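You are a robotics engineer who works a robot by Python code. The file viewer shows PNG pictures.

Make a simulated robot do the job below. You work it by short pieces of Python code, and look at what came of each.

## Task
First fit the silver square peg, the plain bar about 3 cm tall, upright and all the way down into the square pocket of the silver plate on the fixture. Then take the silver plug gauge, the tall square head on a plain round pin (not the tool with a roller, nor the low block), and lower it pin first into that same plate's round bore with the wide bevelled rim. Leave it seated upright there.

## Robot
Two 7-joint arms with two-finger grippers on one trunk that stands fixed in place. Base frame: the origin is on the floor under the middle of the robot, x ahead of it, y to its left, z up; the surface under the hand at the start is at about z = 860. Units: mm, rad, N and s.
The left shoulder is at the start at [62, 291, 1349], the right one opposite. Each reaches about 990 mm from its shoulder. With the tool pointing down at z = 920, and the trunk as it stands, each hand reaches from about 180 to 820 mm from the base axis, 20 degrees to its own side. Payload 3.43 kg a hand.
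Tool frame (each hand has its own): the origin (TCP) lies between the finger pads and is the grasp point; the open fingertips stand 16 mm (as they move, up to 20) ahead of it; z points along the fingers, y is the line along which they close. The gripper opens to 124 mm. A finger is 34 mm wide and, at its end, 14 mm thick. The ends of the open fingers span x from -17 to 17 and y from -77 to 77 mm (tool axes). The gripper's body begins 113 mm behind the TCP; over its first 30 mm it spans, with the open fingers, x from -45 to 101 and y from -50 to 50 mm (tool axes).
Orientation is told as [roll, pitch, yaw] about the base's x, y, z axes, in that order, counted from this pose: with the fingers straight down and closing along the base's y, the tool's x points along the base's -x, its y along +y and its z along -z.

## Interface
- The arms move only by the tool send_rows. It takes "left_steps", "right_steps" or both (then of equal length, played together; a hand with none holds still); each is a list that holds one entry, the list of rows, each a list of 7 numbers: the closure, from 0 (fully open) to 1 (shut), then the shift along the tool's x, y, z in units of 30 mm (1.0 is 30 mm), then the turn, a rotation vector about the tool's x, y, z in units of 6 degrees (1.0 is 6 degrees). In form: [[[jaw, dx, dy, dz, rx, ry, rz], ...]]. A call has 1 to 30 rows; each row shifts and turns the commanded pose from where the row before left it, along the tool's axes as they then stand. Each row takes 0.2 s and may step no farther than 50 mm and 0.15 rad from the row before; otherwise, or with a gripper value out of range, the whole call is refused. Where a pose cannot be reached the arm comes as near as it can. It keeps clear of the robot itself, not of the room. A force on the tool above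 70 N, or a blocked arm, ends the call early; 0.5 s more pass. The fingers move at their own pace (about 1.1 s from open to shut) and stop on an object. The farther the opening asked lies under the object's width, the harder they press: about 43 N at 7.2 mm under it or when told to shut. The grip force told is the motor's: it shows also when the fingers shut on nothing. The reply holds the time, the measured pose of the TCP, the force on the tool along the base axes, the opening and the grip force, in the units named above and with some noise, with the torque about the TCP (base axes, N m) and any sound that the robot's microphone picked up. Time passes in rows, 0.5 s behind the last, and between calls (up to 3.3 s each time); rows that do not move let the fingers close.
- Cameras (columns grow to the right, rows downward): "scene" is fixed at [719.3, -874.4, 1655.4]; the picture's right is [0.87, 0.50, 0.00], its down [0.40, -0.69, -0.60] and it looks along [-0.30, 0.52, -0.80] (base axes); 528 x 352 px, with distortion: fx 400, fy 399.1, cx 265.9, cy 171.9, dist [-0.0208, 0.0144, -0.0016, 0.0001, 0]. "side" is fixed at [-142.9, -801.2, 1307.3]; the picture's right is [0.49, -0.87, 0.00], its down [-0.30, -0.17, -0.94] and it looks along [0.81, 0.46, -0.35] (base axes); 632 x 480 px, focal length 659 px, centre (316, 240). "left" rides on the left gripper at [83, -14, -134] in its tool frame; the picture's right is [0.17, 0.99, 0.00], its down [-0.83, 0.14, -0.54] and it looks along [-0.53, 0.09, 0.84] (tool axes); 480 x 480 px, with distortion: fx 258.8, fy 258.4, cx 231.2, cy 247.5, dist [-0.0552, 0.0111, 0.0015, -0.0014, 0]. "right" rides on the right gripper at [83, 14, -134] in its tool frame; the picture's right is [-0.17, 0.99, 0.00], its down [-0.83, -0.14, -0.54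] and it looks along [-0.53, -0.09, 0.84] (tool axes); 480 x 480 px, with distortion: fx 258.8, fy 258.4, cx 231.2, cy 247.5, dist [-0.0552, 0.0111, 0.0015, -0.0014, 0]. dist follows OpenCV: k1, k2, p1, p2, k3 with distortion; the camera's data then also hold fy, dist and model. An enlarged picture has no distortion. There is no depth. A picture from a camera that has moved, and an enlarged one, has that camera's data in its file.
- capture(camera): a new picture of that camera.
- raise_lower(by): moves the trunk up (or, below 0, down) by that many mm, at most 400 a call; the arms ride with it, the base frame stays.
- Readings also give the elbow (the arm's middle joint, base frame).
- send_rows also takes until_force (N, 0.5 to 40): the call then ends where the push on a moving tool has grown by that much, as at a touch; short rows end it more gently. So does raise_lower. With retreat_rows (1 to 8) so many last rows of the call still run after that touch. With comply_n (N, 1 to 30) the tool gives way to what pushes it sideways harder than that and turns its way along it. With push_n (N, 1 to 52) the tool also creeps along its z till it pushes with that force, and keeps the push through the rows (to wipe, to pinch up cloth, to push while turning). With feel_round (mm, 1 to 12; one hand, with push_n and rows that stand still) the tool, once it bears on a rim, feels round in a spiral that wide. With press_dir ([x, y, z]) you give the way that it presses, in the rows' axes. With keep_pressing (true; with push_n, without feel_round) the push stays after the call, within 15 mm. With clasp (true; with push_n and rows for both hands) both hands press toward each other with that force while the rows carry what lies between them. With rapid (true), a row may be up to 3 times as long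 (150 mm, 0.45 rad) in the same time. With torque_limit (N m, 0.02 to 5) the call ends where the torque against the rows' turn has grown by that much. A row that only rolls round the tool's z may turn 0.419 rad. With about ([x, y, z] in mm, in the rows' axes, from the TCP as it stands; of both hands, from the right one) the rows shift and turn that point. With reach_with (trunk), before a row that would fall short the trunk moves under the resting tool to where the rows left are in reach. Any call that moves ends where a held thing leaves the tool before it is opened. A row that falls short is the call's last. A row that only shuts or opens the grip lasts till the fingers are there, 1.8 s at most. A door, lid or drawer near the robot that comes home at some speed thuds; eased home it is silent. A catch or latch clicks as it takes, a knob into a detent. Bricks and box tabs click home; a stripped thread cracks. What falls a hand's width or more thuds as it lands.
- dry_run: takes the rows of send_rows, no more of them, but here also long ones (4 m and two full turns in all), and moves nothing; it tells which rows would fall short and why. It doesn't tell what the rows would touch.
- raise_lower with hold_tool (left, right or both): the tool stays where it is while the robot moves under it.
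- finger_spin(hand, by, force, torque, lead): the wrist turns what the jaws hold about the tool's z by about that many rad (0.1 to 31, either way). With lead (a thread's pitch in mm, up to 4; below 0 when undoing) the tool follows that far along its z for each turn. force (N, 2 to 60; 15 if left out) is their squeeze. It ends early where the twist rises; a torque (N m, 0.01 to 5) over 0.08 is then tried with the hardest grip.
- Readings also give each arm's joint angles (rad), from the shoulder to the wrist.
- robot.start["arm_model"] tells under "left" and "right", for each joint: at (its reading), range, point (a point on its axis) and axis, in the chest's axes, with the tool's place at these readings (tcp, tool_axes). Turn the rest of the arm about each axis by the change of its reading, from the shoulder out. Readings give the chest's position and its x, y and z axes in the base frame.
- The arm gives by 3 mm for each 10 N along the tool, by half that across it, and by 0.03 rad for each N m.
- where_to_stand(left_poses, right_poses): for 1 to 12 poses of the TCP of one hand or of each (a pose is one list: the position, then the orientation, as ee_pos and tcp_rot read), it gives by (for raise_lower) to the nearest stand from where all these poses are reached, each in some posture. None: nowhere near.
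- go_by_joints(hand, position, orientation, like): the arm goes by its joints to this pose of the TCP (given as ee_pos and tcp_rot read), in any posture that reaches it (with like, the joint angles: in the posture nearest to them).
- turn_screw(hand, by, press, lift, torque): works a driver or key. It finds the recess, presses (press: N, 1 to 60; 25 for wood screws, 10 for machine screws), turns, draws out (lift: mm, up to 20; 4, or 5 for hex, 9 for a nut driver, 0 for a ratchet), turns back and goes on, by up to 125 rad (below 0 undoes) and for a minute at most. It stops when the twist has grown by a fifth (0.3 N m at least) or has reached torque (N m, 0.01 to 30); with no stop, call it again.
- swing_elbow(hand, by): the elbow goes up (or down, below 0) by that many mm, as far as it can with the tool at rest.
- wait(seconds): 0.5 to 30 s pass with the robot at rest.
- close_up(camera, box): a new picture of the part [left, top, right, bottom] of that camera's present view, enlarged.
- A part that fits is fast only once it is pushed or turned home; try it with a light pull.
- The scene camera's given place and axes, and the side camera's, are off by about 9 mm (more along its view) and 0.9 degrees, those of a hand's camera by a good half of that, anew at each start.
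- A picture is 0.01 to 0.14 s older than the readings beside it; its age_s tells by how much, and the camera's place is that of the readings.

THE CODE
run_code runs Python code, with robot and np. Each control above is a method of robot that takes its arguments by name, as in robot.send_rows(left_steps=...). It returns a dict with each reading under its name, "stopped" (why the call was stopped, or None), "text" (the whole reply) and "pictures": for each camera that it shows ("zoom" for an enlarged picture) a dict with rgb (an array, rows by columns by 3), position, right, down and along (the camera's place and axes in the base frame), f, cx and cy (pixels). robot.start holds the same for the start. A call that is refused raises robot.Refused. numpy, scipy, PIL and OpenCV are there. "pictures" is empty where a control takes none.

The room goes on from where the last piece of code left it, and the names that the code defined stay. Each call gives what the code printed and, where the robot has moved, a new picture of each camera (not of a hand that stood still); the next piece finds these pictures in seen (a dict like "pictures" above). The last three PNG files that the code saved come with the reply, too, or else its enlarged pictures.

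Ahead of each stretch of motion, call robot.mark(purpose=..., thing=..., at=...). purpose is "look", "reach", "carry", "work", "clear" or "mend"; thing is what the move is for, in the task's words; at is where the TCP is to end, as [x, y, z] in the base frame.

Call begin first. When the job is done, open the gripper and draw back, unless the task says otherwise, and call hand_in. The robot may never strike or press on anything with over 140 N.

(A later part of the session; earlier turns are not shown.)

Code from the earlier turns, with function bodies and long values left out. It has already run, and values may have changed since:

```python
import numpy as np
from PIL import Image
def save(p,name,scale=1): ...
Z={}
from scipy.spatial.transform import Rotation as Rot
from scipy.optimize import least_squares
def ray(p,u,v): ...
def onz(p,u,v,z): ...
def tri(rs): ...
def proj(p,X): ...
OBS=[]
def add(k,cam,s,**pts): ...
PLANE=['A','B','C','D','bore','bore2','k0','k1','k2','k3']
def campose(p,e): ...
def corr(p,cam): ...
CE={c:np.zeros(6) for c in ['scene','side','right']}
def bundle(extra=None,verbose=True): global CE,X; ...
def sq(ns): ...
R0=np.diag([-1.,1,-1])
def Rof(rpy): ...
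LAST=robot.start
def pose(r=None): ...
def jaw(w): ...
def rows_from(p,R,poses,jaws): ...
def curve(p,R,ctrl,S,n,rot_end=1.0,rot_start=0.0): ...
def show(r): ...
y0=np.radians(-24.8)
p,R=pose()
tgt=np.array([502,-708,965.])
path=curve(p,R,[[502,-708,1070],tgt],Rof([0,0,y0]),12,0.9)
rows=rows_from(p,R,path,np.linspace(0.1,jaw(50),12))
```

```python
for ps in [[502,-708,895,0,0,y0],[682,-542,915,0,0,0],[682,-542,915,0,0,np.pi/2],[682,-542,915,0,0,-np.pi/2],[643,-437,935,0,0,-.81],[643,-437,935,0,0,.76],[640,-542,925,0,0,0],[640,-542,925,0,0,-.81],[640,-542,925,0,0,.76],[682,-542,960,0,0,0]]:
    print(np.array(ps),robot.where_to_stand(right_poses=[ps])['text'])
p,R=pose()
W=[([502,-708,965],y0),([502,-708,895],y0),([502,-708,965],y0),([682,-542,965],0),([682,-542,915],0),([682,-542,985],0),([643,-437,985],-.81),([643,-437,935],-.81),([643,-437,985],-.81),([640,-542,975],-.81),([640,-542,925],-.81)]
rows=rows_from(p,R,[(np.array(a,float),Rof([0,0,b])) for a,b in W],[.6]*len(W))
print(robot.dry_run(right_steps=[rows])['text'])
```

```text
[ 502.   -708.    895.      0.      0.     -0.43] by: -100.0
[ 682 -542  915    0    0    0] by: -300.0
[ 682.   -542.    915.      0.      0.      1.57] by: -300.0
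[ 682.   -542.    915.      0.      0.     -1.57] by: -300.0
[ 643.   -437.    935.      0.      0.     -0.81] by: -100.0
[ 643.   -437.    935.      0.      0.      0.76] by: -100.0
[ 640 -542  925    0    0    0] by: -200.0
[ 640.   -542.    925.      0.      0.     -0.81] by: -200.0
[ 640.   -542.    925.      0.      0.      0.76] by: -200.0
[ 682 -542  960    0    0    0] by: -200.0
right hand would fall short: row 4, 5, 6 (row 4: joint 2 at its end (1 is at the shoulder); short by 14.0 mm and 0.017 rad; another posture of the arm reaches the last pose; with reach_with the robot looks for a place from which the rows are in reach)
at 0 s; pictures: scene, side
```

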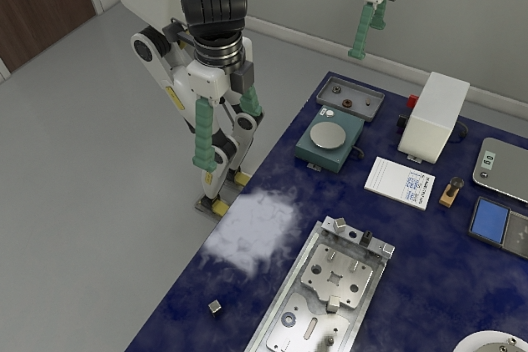

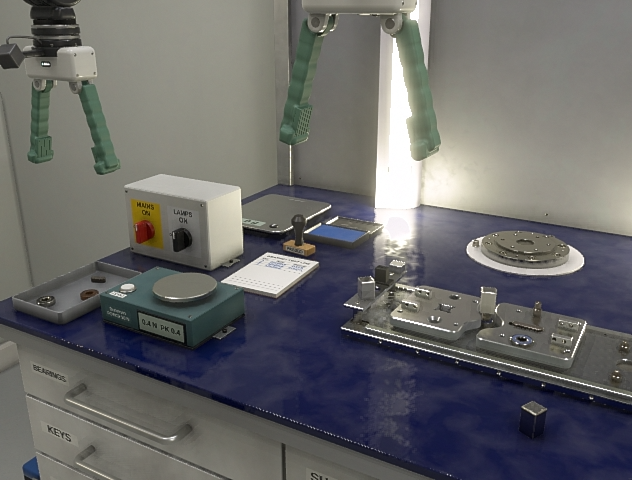

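```python
def fk(side,q,cp,cA):
    m=robot.start['arm_model'][side]
    T=np.eye(3);t=np.zeros(3)
    for a,pt,q0,qq in zip(m['axis'],m['point'],m['at'],q):
        a=np.array(a)/np.linalg.norm(a);pt=np.array(pt)
        Rj=Rot.from_rotvec(a*(qq-q0)).as_matrix()
        t=T@(pt-Rj@pt)+t;T=T@Rj
    C=np.array(cA).T
    return cp+C@(T@np.array(m['tcp'])+t), C@T@np.array(m['tool_axes']).T
cp=np.array(robot.start['chest position']);cA=robot.start['chest axes']
print(fk('right',robot.start['right_joint angles'],cp,cA))
def ik(side,p,R,q0,cp,cA):
    rg=np.array(robot.start['arm_model'][side]['range'])
    q0=np.clip(q0,rg[:,0]+1e-3,rg[:,1]-1e-3)
    def f(q):
        a,B=fk(side,q,cp,cA);return np.r_[a-p,300*Rot.from_matrix(B@R.T).as_rotvec(),0.3*(q-q0)]
    s=least_squares(f,q0,bounds=(rg[:,0],rg[:,1]));return s.x,np.linalg.norm(s.fun[:6])
for dz in [0,-100,-200,-300]:
    print(dz)
    for ps,y in [([502,-708,895],y0),([682,-542,915],0),([682,-542,965],0),([643,-437,935],-.81)]:
        print('  ',*ik('right',np.array(ps),Rof([0,0,y]),np.array(robot.start['right_joint angles']),cp+[0,0,dz],cA))
    print('  L',*ik('left',np.array(robot.start['left_ee_pos']),Rof([0,0,0]),np.array(robot.start['left_joint angles']),cp+[0,0,dz],cA))
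print(robot.start['arm_model']['left']['range'])
sc=corr(robot.start['pictures']['scene'],'scene')
print('edge',onz(sc,125,352,865),onz(sc,328,72,865))
print(robot.where_to_stand(left_poses=[[511,-8,1085,0,0,0]]*3,right_poses=[[502,-708,895,0,0,y0],[682,-542,915,0,0,0],[682,-542,965,0,0,0]])['text'])
```

```text
(array([ 440.3, -510.1, 1178.3]), array([[-1.,  0.,  0.],
       [ 0.,  1., -0.],
       [-0., -0., -1.]]))
0
   [-0.88  2.17  0.33  1.17 -0.66  0.5   2.34] 0.0009754792528788633
   [-1.15  2.57  0.82  0.74 -1.01  0.52  1.89] 11.007591497831573
   [-1.11  2.57  0.93  0.69 -1.19  0.49  1.76] 6.331784605316652
   [-1.02  2.53  0.87  1.18 -1.04  0.33  3.  ] 0.0008766787061193255
  L [ 2.5  -0.08 -2.13  1.62 -0.94  0.5  -3.  ] 1.949409287942113e-05
-100
   [-0.57  2.16  0.23  1.27 -0.85  0.53  2.27] 0.0007563647567270013
   [-1.03  2.57  0.94  0.69 -1.29  0.49  1.72] 4.864235688917629
   [-0.95  2.57  0.97  0.68 -1.39  0.49  1.66] 6.192049862964494
   [-0.82  2.52  0.84  1.26 -1.16  0.42  3.  ] 0.0009439226774225529
  L [ 2.71 -0.08 -2.14  1.6  -0.91  0.73 -3.  ] 0.0002912786679817861
-200
   [-0.34  2.21  0.15  1.28 -1.02  0.63  2.19] 0.0007289038547764021
   [-0.87  2.57  0.96  0.69 -1.47  0.49  1.64] 10.270624846145857
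   [-0.75  2.57  0.85  0.76 -1.47  0.58  1.67] 17.60047139683894
   [-0.63  2.57  0.76  1.25 -1.25  0.58  2.97] 0.0014407377289760552
  L [ 2.94 -0.12 -2.24  1.51 -0.79  1.   -3.  ] 0.0006112970979799942
-300
   [-0.2   2.34  0.05  1.21 -1.14  0.81  2.09] 0.000981916786920451
   [-0.64  2.57  0.77  0.82 -1.47  0.64  1.69] 28.17519414491014
   [-0.53  2.57  0.71  0.87 -1.47  0.68  1.7 ] 41.70030685938634
   [-0.52  2.57  0.86  1.18 -1.47  0.61  2.83] 13.112510345400102
  L [ 2.97 -0.05 -2.14  1.43 -0.89  1.08 -3.  ] 53.670492772540165
[[-1.15192, 2.96706], [-0.40143, 2.56563], [-2.56563, 2.56563], [0.03491, 2.51327], [-1.46608, 1.46608], [-2.00713, 2.00713], [-3.00197, 3.00197]]
edge [ 393.74 -855.32  865.  ] [386.39  85.56 865.  ]
by: -100.0
at 0 s; pictures: scene, side
```

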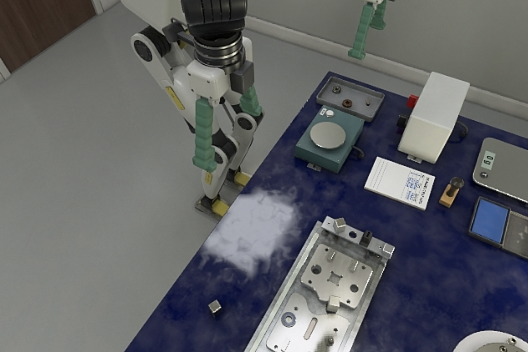

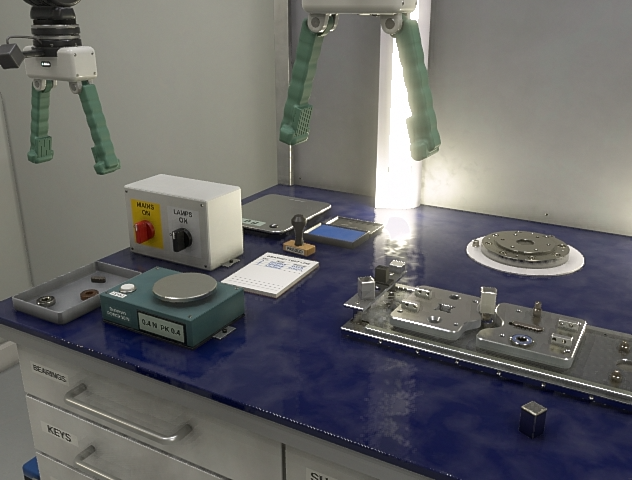

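```python
rg=np.array(robot.start['arm_model']['right']['range'])
def ikm(p,R,q0,cp,cA,w=1.0):
    def f(q):
        a,B=fk('right',q,cp,cA)
        m=np.minimum(q-rg[:,0],rg[:,1]-q)
        return np.r_[a-p,300*Rot.from_matrix(B@R.T).as_rotvec(),w*np.exp(-3*m)]
    s=least_squares(f,np.clip(q0,rg[:,0]+1e-3,rg[:,1]-1e-3),bounds=(rg[:,0],rg[:,1]),max_nfev=150);return s.x,np.linalg.norm(s.fun[:6])
def elbow(q,cp,cA):
    m=robot.start['arm_model']['right'];T=np.eye(3);t=np.zeros(3)
    for a,pt,q0,qq in list(zip(m['axis'],m['point'],m['at'],q))[:3]:
        a=np.array(a)/np.linalg.norm(a);pt=np.array(pt)
        Rj=Rot.from_rotvec(a*(qq-q0)).as_matrix();t=T@(pt-Rj@pt)+t;T=T@Rj
    return cp+np.array(cA).T@(T@np.array(m['point'][3])+t)
rng=np.random.default_rng(0)
for dz in [0,-150]:
  for ps,y in [([682,-542,912],0),([502,-708,895],y0),([643,-437,935],.76),([643,-437,935],-.81)]:
    print(dz,ps,y);seenq=[]
    for i in range(10):
        q,e=ikm(np.array(ps),Rof([0,0,y]),rng.uniform(rg[:,0],rg[:,1]),cp+[0,0,dz],cA)
        if e<1 and not any(np.abs(q-s).max()<.3 for s in seenq):
            seenq.append(q);print('   ',q,'margin',np.minimum(q-rg[:,0],rg[:,1]-q).min().round(2),elbow(q,cp+[0,0,dz],cA))
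```

```text
0 [682, -542, 912] 0
    [ 1.9   0.47 -2.31  0.47 -1.1   0.63  1.75] margin 0.26 [ 414.3  -442.47 1303.65]
    [ 1.9   0.31  2.35  0.46  1.11  0.63 -2.51] margin 0.22 [ 419.87 -428.31 1302.03]
    [ 1.34  0.37  0.35  0.64 -0.92 -1.67  0.41] margin 0.34 [ 366.12 -441.46 1164.29]
    [ 1.36  0.26  0.08  0.64  0.92 -1.67 -1.18] margin 0.34 [ 385.51 -393.93 1164.51]
0 [502, -708, 895] -0.4328416544945937
    [ 1.94  1.11 -2.06  1.03 -1.11  0.25  1.98] margin 0.35 [ 257.07 -623.22 1328.22]
    [-0.86  2.19  0.27  1.18 -0.61  0.51  2.37] margin 0.29 [ 290.7  -598.92 1390.36]
    [ 0.9   0.43  0.64  1.23  0.01 -1.88 -0.33] margin 0.12 [ 249.45 -468.57 1061.59]
0 [643, -437, 935] 0.76
    [ 2.14 -0.09  2.32  1.22  0.91  0.41  2.75] margin 0.24 [ 445.33 -280.2  1395.17]
    [ 2.07  0.63 -2.15  1.16 -1.12  0.28  1.37] margin 0.35 [ 388.17 -496.89 1363.53]
    [-1.    2.54  0.82  1.2  -0.99  0.36  1.46] margin 0.02 [ 392.12 -487.95 1383.8 ]
0 [643, -437, 935] -0.81
    [ 1.96  0.67 -1.9   1.1  -1.27  0.15  2.84] margin 0.16 [ 383.48 -504.31 1336.41]
    [ 1.04  0.16  0.18  1.33  0.04 -1.99  0.54] margin 0.02 [ 315.25 -356.39 1064.41]
-150 [682, -542, 912] 0
    [ 2.21  0.52 -2.38  0.67 -1.29  0.66  1.72] margin 0.17 [ 402.29 -462.78 1259.65]
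-150 [502, -708, 895] -0.4328416544945937
    [ 2.43  1.14 -2.31  1.15 -1.36  0.3   1.98] margin 0.1 [ 234.93 -630.03 1261.5 ]
    [2.64 0.55 2.54 1.39 0.24 0.74 2.96] margin 0.02 [ 328.55 -506.93 1375.41]
    [-0.44  2.18  0.19  1.28 -0.94  0.57  2.23] margin 0.39 [ 249.69 -603.32 1325.29]
-150 [643, -437, 935] 0.76
    [ 2.43 -0.1   2.32  1.33  0.99  0.61  2.72] margin 0.24 [ 416.27 -274.28 1351.61]
    [ 2.4   0.62 -2.29  1.26 -1.24  0.47  1.4 ] margin 0.22 [ 368.35 -494.21 1316.2 ]
    [-0.72  2.53  0.81  1.27 -1.21  0.49  1.42] margin 0.03 [ 367.92 -491.49 1321.85]
-150 [643, -437, 935] -0.81
    [ 2.39 -0.13  2.24  1.3   1.08  0.57 -1.94] margin 0.28 [ 420.66 -267.17 1340.04]
    [-0.79  2.5   0.97  1.23 -1.33  0.41  2.92] margin 0.07 [ 369.38 -500.2  1302.17]
at 0 s; pictures: none, as the robot has not moved
```

```python
qs=np.array(robot.start['right_joint angles'])
qg,e=ikm(np.array([502,-708,965.]),Rof([0,0,y0]),np.array([1.94,1.11,-2.06,1.03,-1.11,0.25,1.98]),cp,cA)
print(qg,e)
for t in np.linspace(0,1,11):
    q=qs+(qg-qs)*t;a,B=fk('right',q,cp,cA)
    print(a,np.degrees(Rot.from_matrix(B@R0).as_euler('xyz')),elbow(q,cp,cA))
q=qg
for ps,y in [([502,-708,895],y0),([590,-630,975],-.2),([682,-542,960],0),([682,-542,905],0),([682,-542,985],0),([643,-437,985],.76),([643,-437,935],.76),([640,-542,975],0),([640,-542,925],0),([620,-542,1030],0)]:
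    q,e=ikm(np.array(ps),Rof([0,0,y]),q,cp,cA);print(ps,q,round(e,2))
```

```text
[ 2.18  1.15 -2.18  1.12 -1.23  0.25  1.99] 0.0028005397033115825
[ 440.3 -510.1 1178.3] [-0.01 -0.06 -0.01] [ 170.68 -589.01 1568.06]
[ 425.32 -584.85 1176.49] [  3.03  -3.69 -11.88] [ 118.55 -617.57 1545.81]
[ 403.19 -640.78 1153.07] [  7.54  -4.91 -21.95] [  79.12 -640.91 1509.78]
[ 384.   -674.44 1111.62] [ 12.18  -3.86 -29.56] [  56.03 -658.49 1465.25]
[ 374.51 -686.52 1060.09] [ 15.97  -1.31 -34.27] [  50.88 -670.06 1418.45]
[ 377.05 -681.82 1007.92] [ 18.32   1.71 -36.1 ] [  63.05 -675.66 1375.73]
[ 390.44 -668.45  963.37] [ 18.93   4.24 -35.52] [  89.82 -675.59 1342.75]
[ 411.95 -656.21  932.42] [ 17.55   5.6  -33.28] [ 126.85 -670.37 1323.87]
[ 439.1  -654.64  919.37] [ 13.97   5.41 -30.25] [ 168.69 -660.68 1321.7 ]
[ 470.   -670.88  928.46] [  8.08   3.53 -27.23] [ 209.52 -647.22 1336.94]
[ 502. -708.  965.] [  0.   -0.  -24.8] [ 243.71 -630.71 1368.44]
[502, -708, 895] [ 1.94  1.11 -2.06  1.03 -1.11  0.25  1.98] 0.0
[590, -630, 975] [ 2.14  0.89 -2.2   1.   -1.21  0.36  1.91] 0.0
[682, -542, 960] [ 2.01  0.51 -2.28  0.58 -1.18  0.58  1.74] 0.01
[682, -542, 905] [ 1.89  0.46 -2.32  0.46 -1.08  0.65  1.76] 0.02
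[682, -542, 985] [ 2.06  0.53 -2.29  0.62 -1.21  0.58  1.74] 0.01
[643, -437, 985] [ 2.18  0.64 -2.19  1.21 -1.16  0.33  1.4 ] 0.0
[643, -437, 935] [ 2.07  0.63 -2.15  1.16 -1.12  0.28  1.37] 0.0
[640, -542, 975] [ 2.13  0.72 -2.2   0.99 -1.18  0.38  1.88] 0.0
[640, -542, 925] [ 2.01  0.7  -2.15  0.92 -1.13  0.35  1.86] 0.0
[620, -542, 1030] [ 2.29  0.78 -2.26  1.15 -1.24  0.39  1.93] 0.0
at 0 s; pictures: none, as the robot has not moved
```

```python
qg,e=ikm(np.array([502,-708,1040.]),Rof([0,0,y0]),qg,cp,cA)
print(qg,min(fk('right',qs+(qg-qs)*t,cp,cA)[0][2] for t in np.linspace(0,1,21)))
robot.mark(purpose='reach',thing='silver square peg',at=[502,-708,900])
LAST=robot.go_by_joints(hand='right',position=[502,-708,1040],orientation=[0,0,float(y0)],like=[float(v) for v in qg])
print(LAST['text'])
```

```text
[ 2.42  1.14 -2.3   1.15 -1.35  0.29  1.98] 961.7047883506251
t: 4.9
left_ee_pos: [512.1, -7.4, 1085.7]
left_tcp_rot: [0.001, -0.001, 0.0]
left_wrist_force: [-0.1, 0.7, -0.5]
left_moment: [0.01, -0.02, -0.02]
left_grip_width: 123.8
left_grasp_force: 0.1
left_joint angles: [2.506, -0.075, -2.115, 1.62, -0.96, 0.501, -3.009]
left_elbow: [404.1, 233.7, 1522.9]
right_ee_pos: [450.5, -628.5, 1013.5]
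right_tcp_rot: [0.486, -0.262, -0.177]
right_wrist_force: [-0.8, -0.2, 0.1]
right_moment: [-0.03, -0.01, 0.02]
right_grip_width: 124.0
right_grasp_force: 0.1
right_joint angles: [1.218, 1.614, -1.002, 1.539, -1.065, 0.485, 1.705]
right_elbow: [85.3, -677.7, 1349.0]
trunk travel left (down, up): [-496.0, 95.0]
chest position: [44.6, 0.5, 1351.5]
chest axes: [[0.9196, -0.0001, -0.3927], [-0.0001, 1.0, -0.0004], [0.3927, 0.0004, 0.9196]]
stops so far: 1
stopped (left hand): the arm was blocked (arm near the robot's body); the commanded pose is now the measured one
at 5 s; pictures: scene, right, side
```

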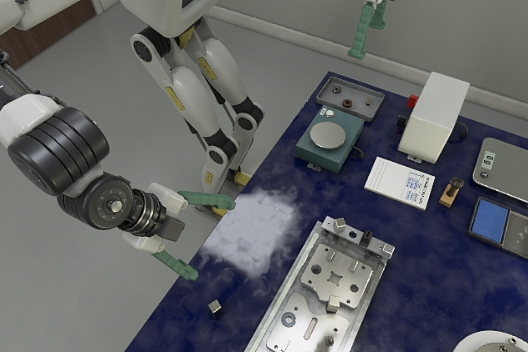

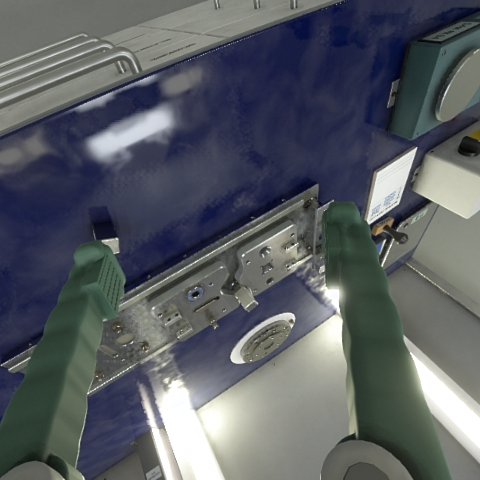

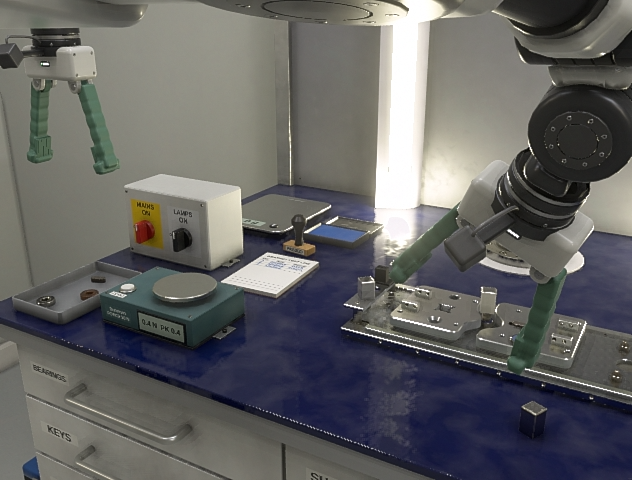

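```python
p,R=pose()
W=[([502,-708,965],y0),([502,-708,895],y0),([502,-708,965],y0),([682,-542,965],0),([682,-542,900],0),([692,-552,900],0),([682,-542,985],0),([643,-437,985],.76),([643,-437,935],.76),([643,-437,985],.76),([640,-542,975],0),([640,-542,915],0)]
rows=rows_from(p,R,[(np.array(a,float),Rof([0,0,b])) for a,b in W],[.6]*len(W))
print(robot.dry_run(right_steps=[rows])['text'])
cp=np.array(LAST['chest position']);cA=LAST['chest axes']
qs=np.array(LAST['right_joint angles'])
print(fk('right',qs,cp,cA)[0])
Z['r4']=robot.close_up(camera='right', box=[225,210,315,300])['pictures']['zoom']
Z['r5']=robot.close_up(camera='right', box=[160,255,250,345])['pictures']['zoom']
save(Z['r4'],'a.png',2);save(Z['r5'],'b.png',2)
```

```text
every row is in reach
[ 449.67 -628.87 1013.94]
at 5 s; pictures: scene, side, a.png, b.png
```

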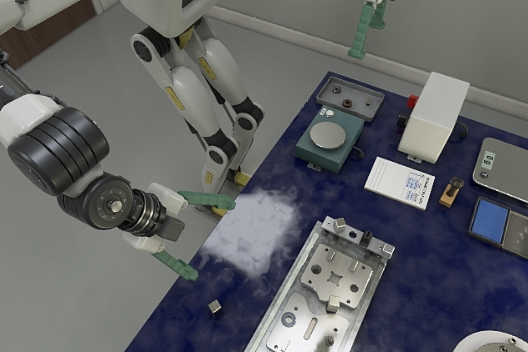

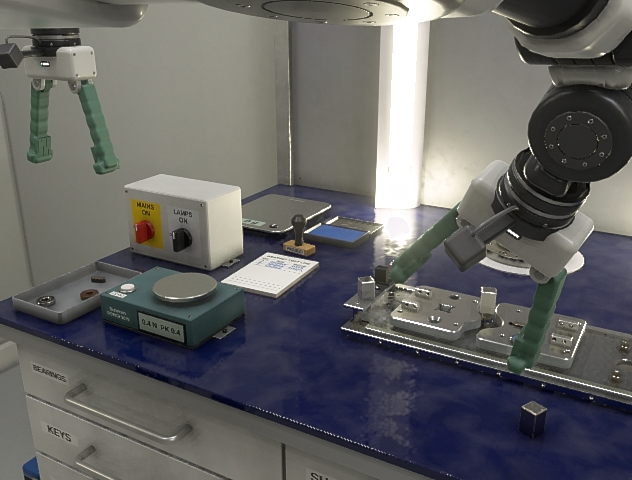

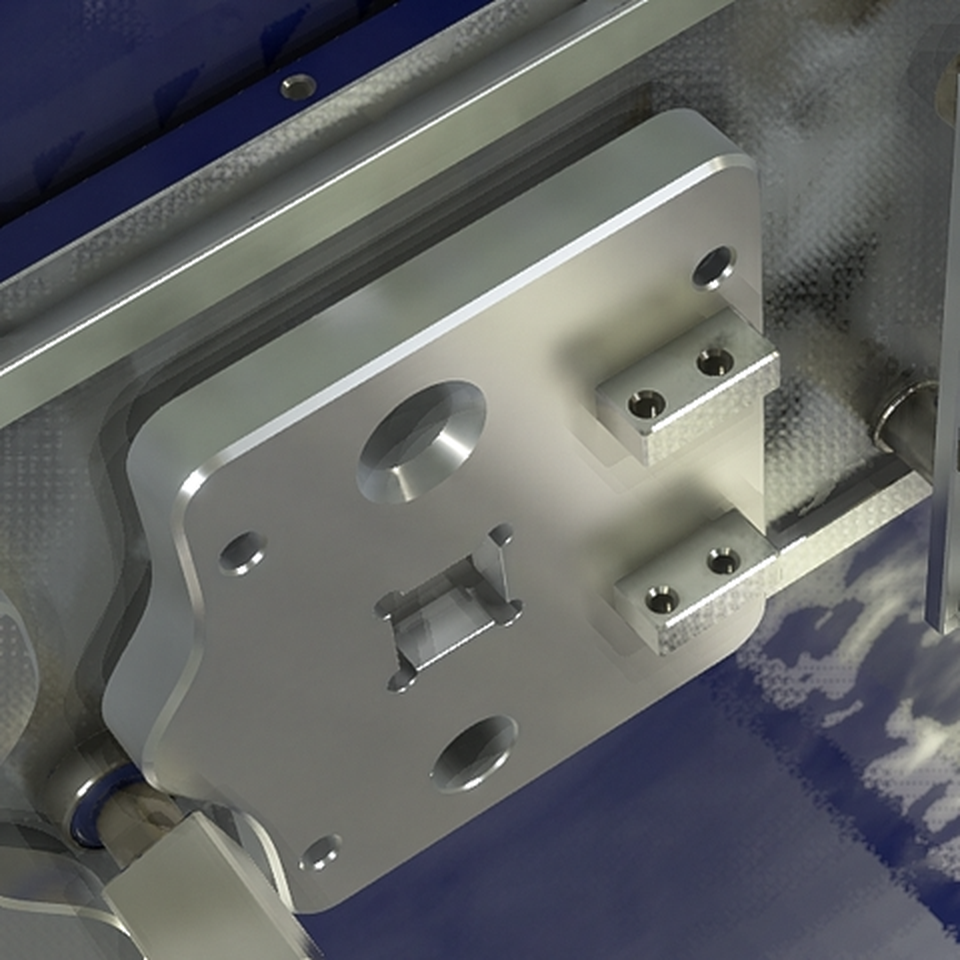

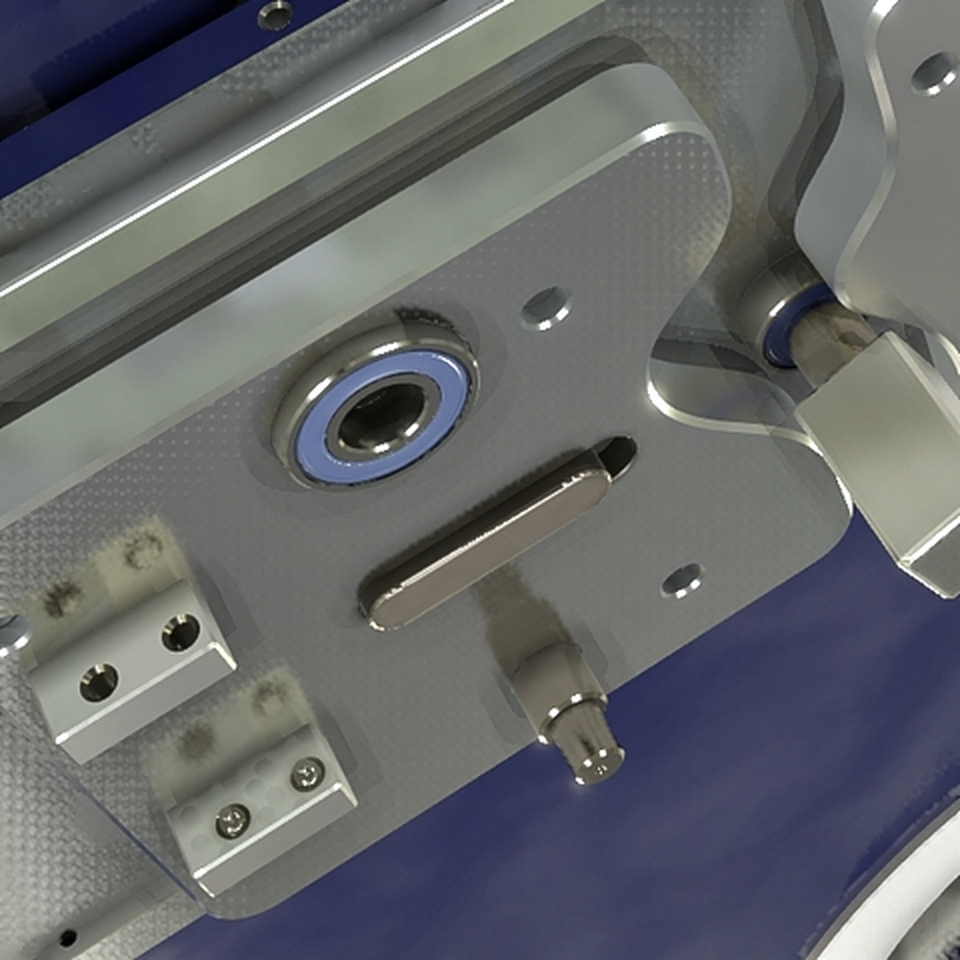

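```python
add('r4','right',2,A=(714,267),B=(242,553),D=(320,853),bore=(422,441),bore2=(474,753),k0=(390,605),k1=(501,535),k2=(509,613),k3=(401,682))
add('r5','right',2,E=(547,308),F=(683,581),B=(935,73))
def bundle(extra=None,verbose=True):
    global CE,X,PE
    cnt={}
    for k,c,n,u,v in OBS: cnt.setdefault(n,[]).append(ray(corr(Z[k],c),u,v))
    names=[n for n in cnt if len(cnt[n])>1]
    key=lambda k:tuple(np.round(Z[k]['position'],0))
    gs=[]
    gi={}
    for k,c,n,u,v in OBS:
        if c=='right' and k not in gi:
            for i,g in enumerate(gs):
                if np.linalg.norm(g-Z[k]['position'])<1e-6: gi[k]=i;break
            else: gs.append(np.array(Z[k]['position']));gi[k]=len(gs)-1
    x0=np.concatenate([CE[c] for c in CE]+[tri(cnt[n])[0] for n in names]+[np.zeros(6*len(gs))])
    sig={'scene':[5,5,9,.009,.009,.009],'side':[5,5,9,.009,.009,.009],'right':[3,3,5,.005,.005,.005]}
    o3=18+3*len(names)
    def f(x,ret=False):
        E={c:x[6*i:6*i+6] for i,c in enumerate(CE)}
        Xs={n:x[18+3*i:21+3*i] for i,n in enumerate(names)}
        G=x[o3:].reshape(-1,6)
        cps={};r=[]
        for k,c,n,u,v in OBS:
            if n not in Xs: continue
            if k not in cps: cps[k]=campose(Z[k],E[c]+(G[gi[k]] if k in gi else 0))
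            o,R=cps[k];d=R.T@(Xs[n]-o);p=Z[k]
            r+=[p['cx']+p['f']*d[0]/d[2]-u,p['cy']+p['f']*d[1]/d[2]-v]
        if ret: return E,Xs,np.array(r),{k:G[i] for k,i in gi.items()}
        r=list(np.array(r)/1.0)
        for c in E: r+=list(E[c]/sig[c])
        r+=list((G/[.4,.4,.4,.0012,.0012,.0012]).ravel())
        zs=np.array([Xs[n][2] for n in PLANE]);r+=list((zs-zs.mean())/.15)
        zs=np.array([Xs[n][2] for n in ['p0','p1','p2','p3']]);r+=list((zs-zs.mean())/.15)
        if extra: r+=list(extra(E,Xs))
        return np.array(r)
    s=least_squares(f,x0,loss='soft_l1',f_scale=2,x_scale='jac',max_nfev=60)
    CE,X,r,PE=f(s.x,True)
    print('rms',np.sqrt((r**2).mean()),'max',abs(r).max())
    for c in CE: print(c,CE[c][:3],np.degrees(CE[c][3:]))
    if verbose:
        for n in X: print(n,X[n])
    return s
bundle(verbose=False)
peg=sq(['p0','p1','p2','p3']);sq(['k0','k1','k2','k3']);sq(['g0','g1','g2','g3']);print(X['b0'],X['b3'],X['bore'])
p,R=pose()
tgt=np.array([peg[0],peg[1],950.])
path=curve(p,R,[[peg[0],peg[1],1010],tgt],Rof([0,0,y0]),10,0.8)
rows=rows_from(p,R,path,np.minimum(np.linspace(0.1,.8,10),jaw(44)))
print(np.array(rows))
print(robot.dry_run(right_steps=[rows])['text'])
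```

```text
rms 0.5186442717480089 max 1.8969430692779383
scene [-0.48 -2.93 -8.21] [0.24 0.11 0.38]
side [ 5.15 -1.81 11.56] [ 0.4  -0.41  0.13]
right [ 7.83 -2.36 15.13] [ 0.43 -0.16  0.52]
p0 [ 504.87 -700.62  892.47] [19.31 18.95 19.04 18.79] [-24.49 -26.12 -24.96 -25.32]
k0 [ 684.7  -536.44  894.86] [20.04 19.98 20.12 20.22] [-0.3  -0.4   0.39 -0.62]
g0 [ 646.85 -431.88  930.26] [19.15 19.   19.33 19.14] [43.5  42.8  43.94 42.27]
[ 500.62 -688.31  861.5 ] [ 492.91 -705.25  861.61] [ 643.59 -536.45  894.84]
[[ 0.1  -0.15 -0.16 -0.02  0.33  0.12  0.2 ]
 [ 0.18 -0.24 -0.25 -0.02  0.52  0.2   0.32]
 [ 0.26 -0.31 -0.32  0.01  0.66  0.25  0.4 ]
 [ 0.33 -0.36 -0.36  0.07  0.76  0.29  0.46]
 [ 0.41 -0.37 -0.36  0.17  0.81  0.3   0.49]
 [ 0.49 -0.34 -0.31  0.28  0.81  0.3   0.49]
 [ 0.57 -0.25 -0.21  0.39  0.76  0.29  0.46]
 [ 0.64 -0.14 -0.09  0.41  0.28  0.11  0.17]
 [ 0.65 -0.05 -0.03  0.34  0.    0.    0.  ]
 [ 0.65 -0.01 -0.    0.22  0.    0.    0.  ]]
every row is in reach
at 5 s; pictures: scene, side
```

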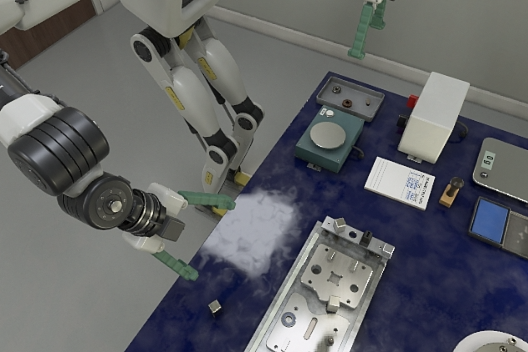

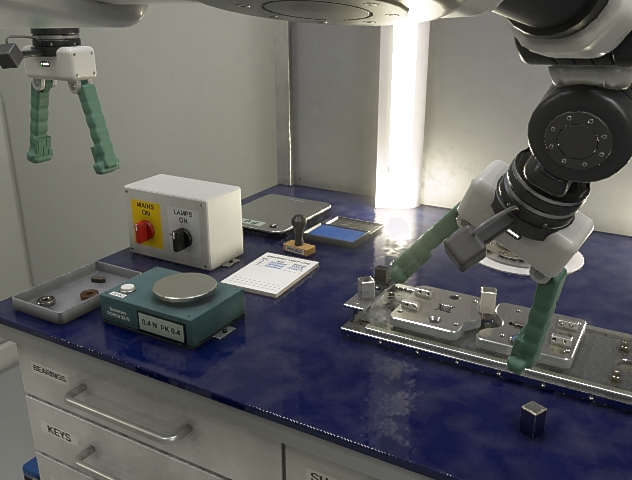

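```python
robot.mark(purpose='reach',thing='silver square peg',at=[505,-701,897])
LAST=robot.send_rows(right_steps=[rows]);show(LAST)
CMD=path[-1]
```

```text
{'stopped': None, 't': 7.5, 'right_ee_pos': [505.0, -702.7, 949.9], 'right_tcp_rot': [-0.004, 0.002, -0.433], 'right_wrist_force': [-0.4, -0.1, 0.1], 'right_moment': [-0.01, 0.02, -0.03], 'right_grip_width': 44.2, 'right_grasp_force': 0.0, 'right_joint angles': [1.939, 1.169, -1.768, 1.072, -1.363, 0.094, 1.918]}
at 7 s; pictures: scene, right, side
```

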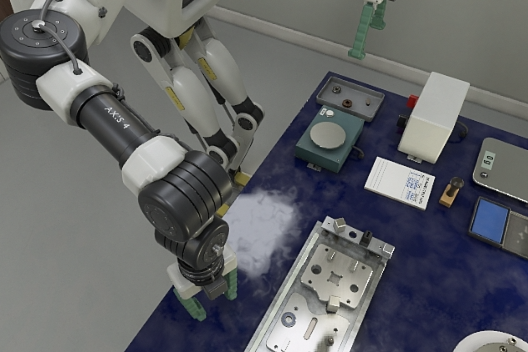

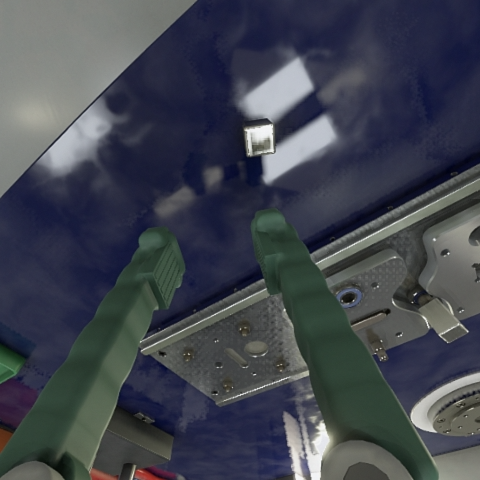

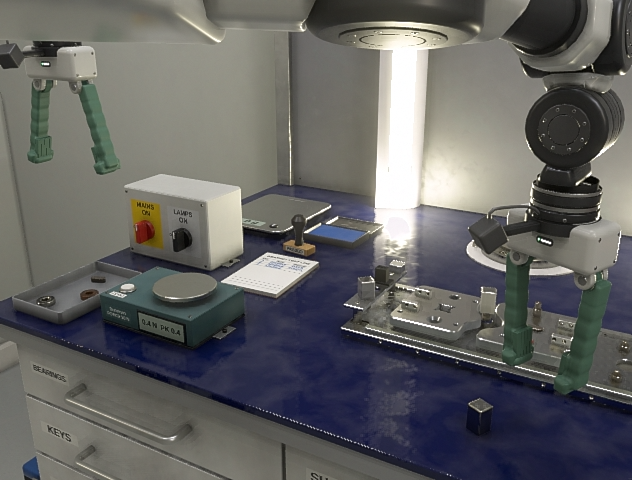

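```python
print(LAST['text'])
Z['ps2']=robot.close_up(camera='side', box=[428,375,533,455])['pictures']['zoom']
Z['pr2']=robot.close_up(camera='right', box=[219,97,299,177])['pictures']['zoom']
Z['r6']=robot.close_up(camera='right', box=[330,200,480,350])['pictures']['zoom']
save(Z['ps2'],'a.png',2);save(Z['pr2'],'b.png',2);save(Z['r6'],'c.png',2)
```

```text
t: 7.5
left_ee_pos: [512.4, -7.2, 1083.6]
left_tcp_rot: [0.001, 0.001, 0.0]
left_wrist_force: [-0.4, 0.5, 0.1]
left_moment: [0.0, 0.01, 0.0]
left_grip_width: 123.8
left_grasp_force: 0.1
left_joint angles: [2.51, -0.075, -2.112, 1.621, -0.962, 0.503, -3.007]
left_elbow: [404.1, 233.7, 1522.9]
right_ee_pos: [505.0, -702.7, 949.9]
right_tcp_rot: [-0.004, 0.002, -0.433]
right_wrist_force: [-0.4, -0.1, 0.1]
right_moment: [-0.01, 0.02, -0.03]
right_grip_width: 44.2
right_grasp_force: 0.0
right_joint angles: [1.939, 1.169, -1.768, 1.072, -1.363, 0.094, 1.918]
right_elbow: [243.2, -635.0, 1329.2]
right joints allow a turn about the tool's z of: [1.047, -5.061]
trunk travel left (down, up): [-496.0, 95.0]
chest position: [46.4, 0.2, 1349.5]
chest axes: [[0.9184, 0.0, -0.3956], [0.0, 1.0, -0.0002], [0.3956, 0.0002, 0.9184]]
stops so far: 1
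at 7 s; pictures: a.png, b.png, c.png
```

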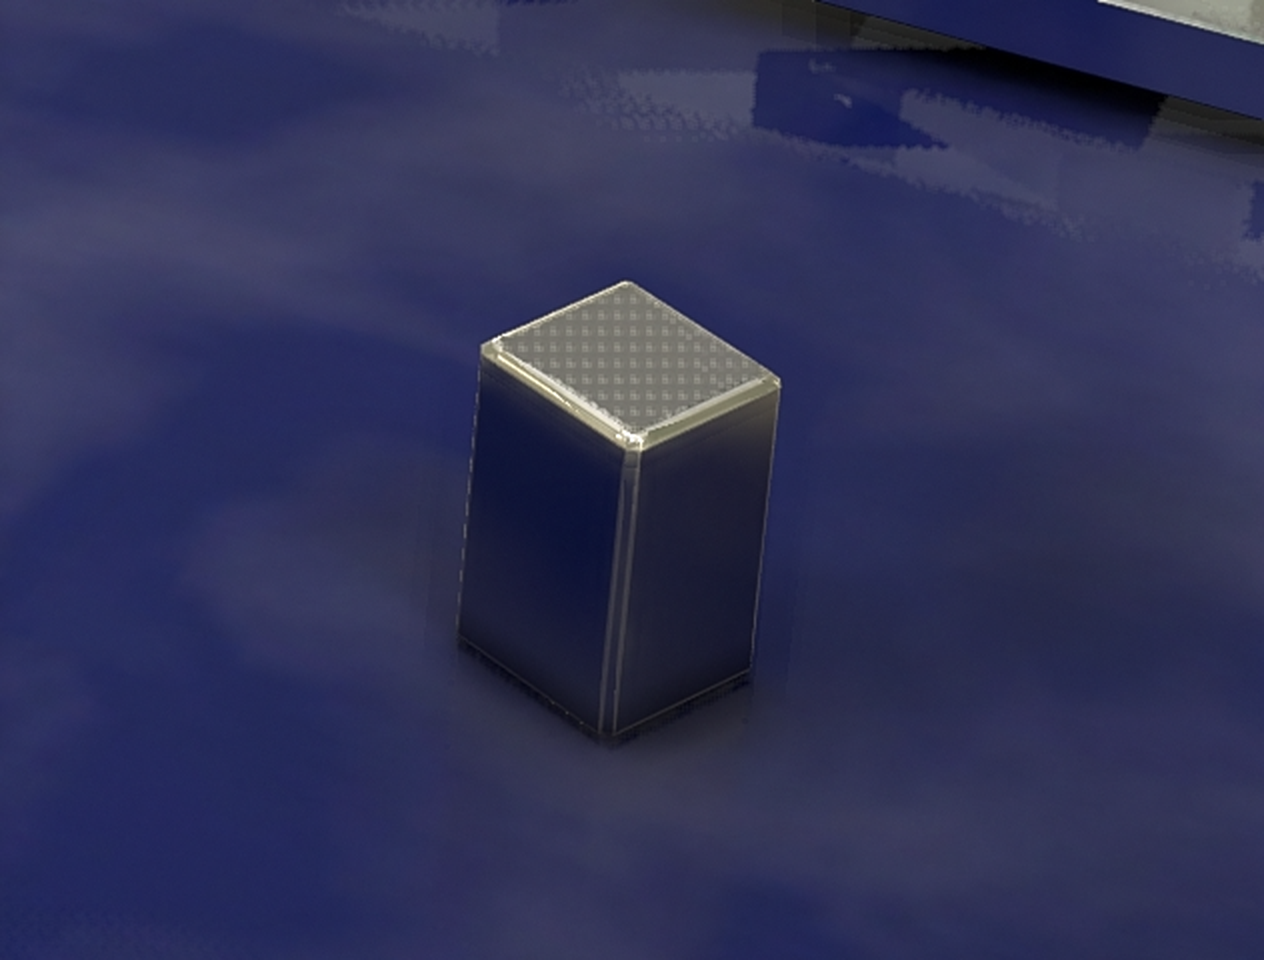

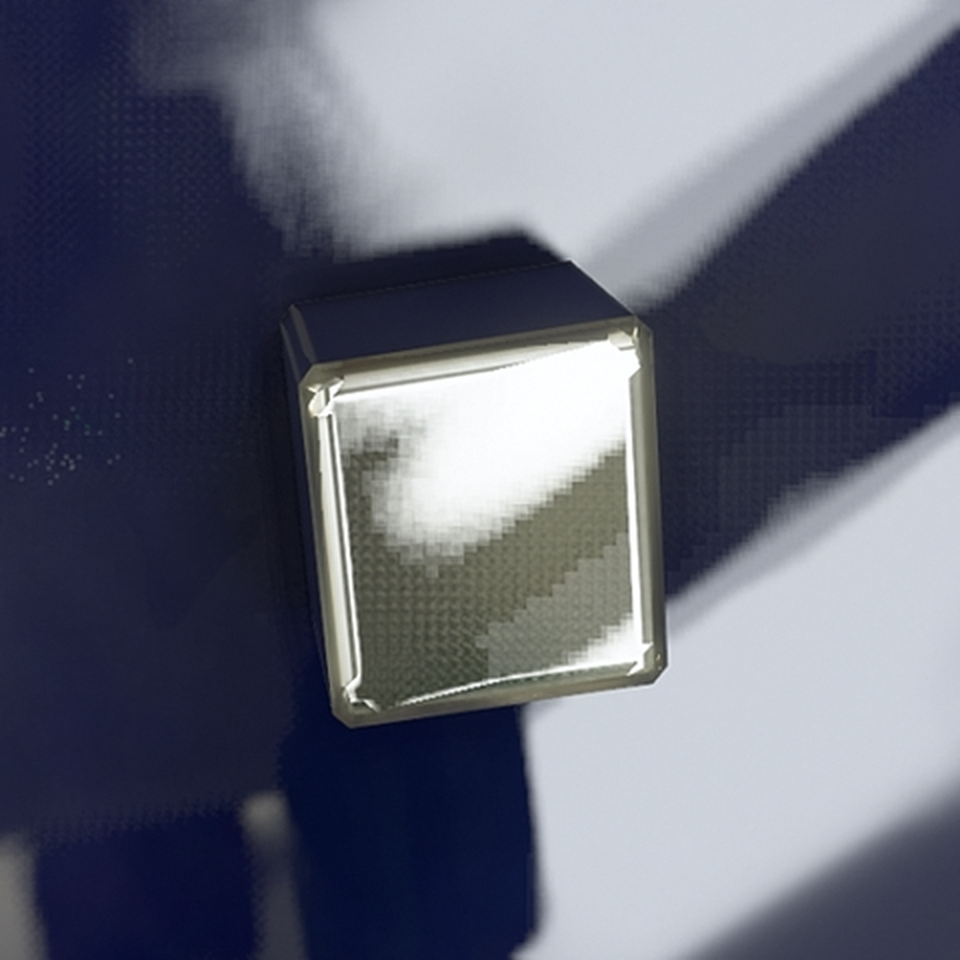

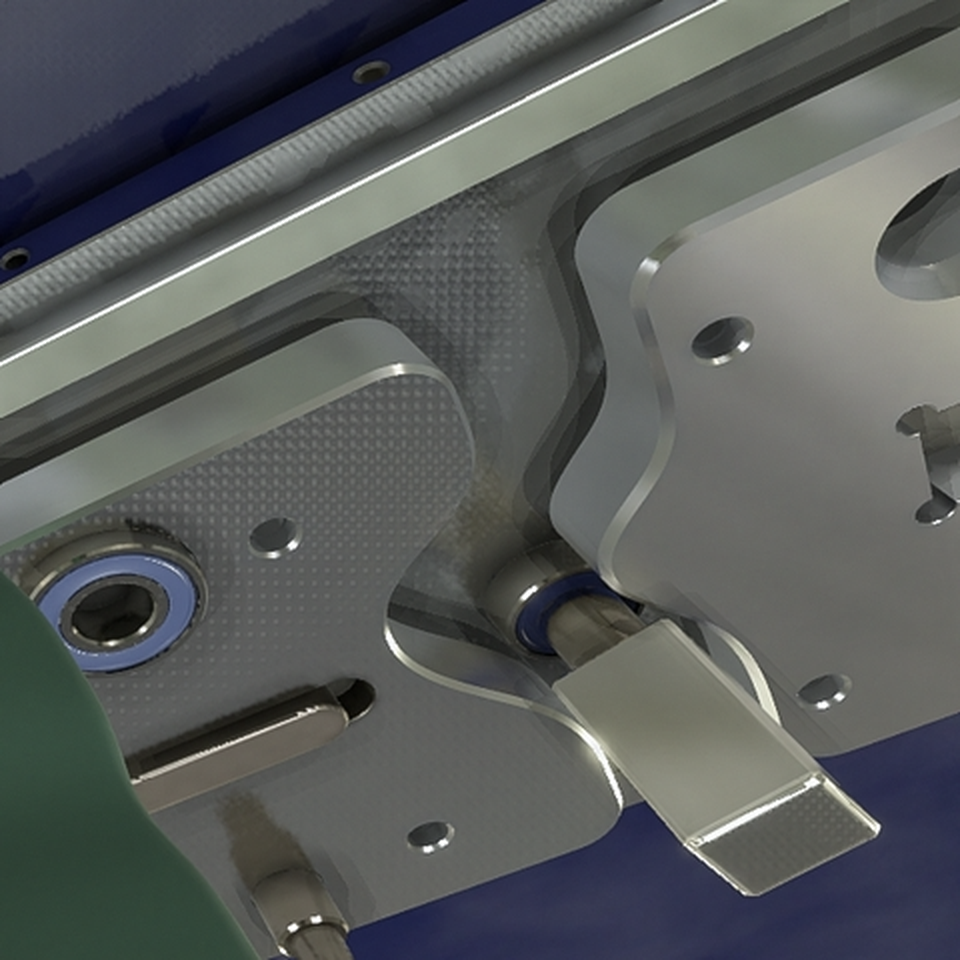

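```python
add('ps2','side',2,q0=(481,349),q1=(627,280),q2=(782,384),q3=(631,450))
add('pr2','right',2,q3=(303,371),q0=(645,322),q1=(664,676),q2=(340,724))
add('r6','right',2,B=(723,340),D=(825,691),E=(275,536),F=(431,835),k0=(914,421),k3=(935,511),r0=(684,845),r1=(818,775))
bundle(verbose=False)
peg=sq(['q0','q1','q2','q3']);sq(['p0','p1','p2','p3']);sq(['k0','k1','k2','k3']);sq(['g0','g1','g2','g3']);print(X['b0'],X['b3'],X['bore'])
print({k:(v[:3],np.degrees(v[3:])) for k,v in PE.items() if k in ['r1','r4','r6']})
Z['f1']=robot.close_up(camera='right', box=[125,170,325,370])['pictures']['zoom']
Z['f2']=robot.close_up(camera='side', box=[440,250,632,400])['pictures']['zoom']
def tool2base(pt,r=None):
    p,R=pose(r);return p+np.array(pt)@R.T
import cv2
def overlay(k,cam,name,polys,s=2):
    q=corr(Z[k],cam)
    im=np.array(Image.fromarray(q['rgb']).resize((q['rgb'].shape[1]*s,q['rgb'].shape[0]*s),Image.LANCZOS))
    for pl,col in polys:
        uv=(proj(q,np.array(pl))+.5)*s-.5
        cv2.polylines(im,[np.round(uv*16).astype(np.int32)],True,col,1,cv2.LINE_AA,4)
    Image.fromarray(im).save(name)
w=LAST['right_grip_width']/2
pol=[(tool2base([[-17,s*w,20],[17,s*w,20],[17,s*(w+14),20],[-17,s*(w+14),20]]),(255,0,0)) for s in(-1,1)]+[(tool2base([[-17,s*w,20],[17,s*w,20],[17,s*w,-15],[-17,s*w,-15]]),(255,255,0)) for s in(-1,1)]
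overlay('f1','right','a.png',pol);overlay('f2','side','b.png',pol)
```

```text
rms 0.5242907048462406 max 2.085032228055468
scene [ -1.37  -3.65 -13.33] [ 0.37 -0.03  0.34]
side [ 4.99 -2.19  3.82] [ 0.42 -0.53  0.16]
right [ 8.37 -3.49 10.39] [ 0.47 -0.27  0.53]
q0 [ 477.5  -650.14  893.55] [18.64 18.82 19.04 18.76] [-26.76 -26.5  -26.94 -27.72]
p0 [ 501.79 -701.7   893.1 ] [19.42 19.07 19.15 18.91] [-24.42 -26.07 -24.88 -25.27]
k0 [ 682.37 -536.3   895.61] [20.25 20.07 20.24 20.32] [-0.27 -0.37  0.42 -0.33]
g0 [ 644.2  -431.2   931.35] [19.23 19.11 19.41 19.25] [43.59 42.9  44.02 42.38]
[ 497.44 -689.3   862.  ] [ 489.67 -706.36  862.12] [ 641.06 -536.31  895.6 ]
{'r1': (array([ 0.13, -0.56, -0.13]), array([ 0.11,  0.02, -0.07])), 'r4': (array([-0.11,  0.51,  0.22]), array([-0.07, -0.01,  0.03])), 'r6': (array([ 0.07, -0.03, -0.04]), array([-0.  , -0.02,  0.06]))}
at 7 s; pictures: a.png, b.png
```

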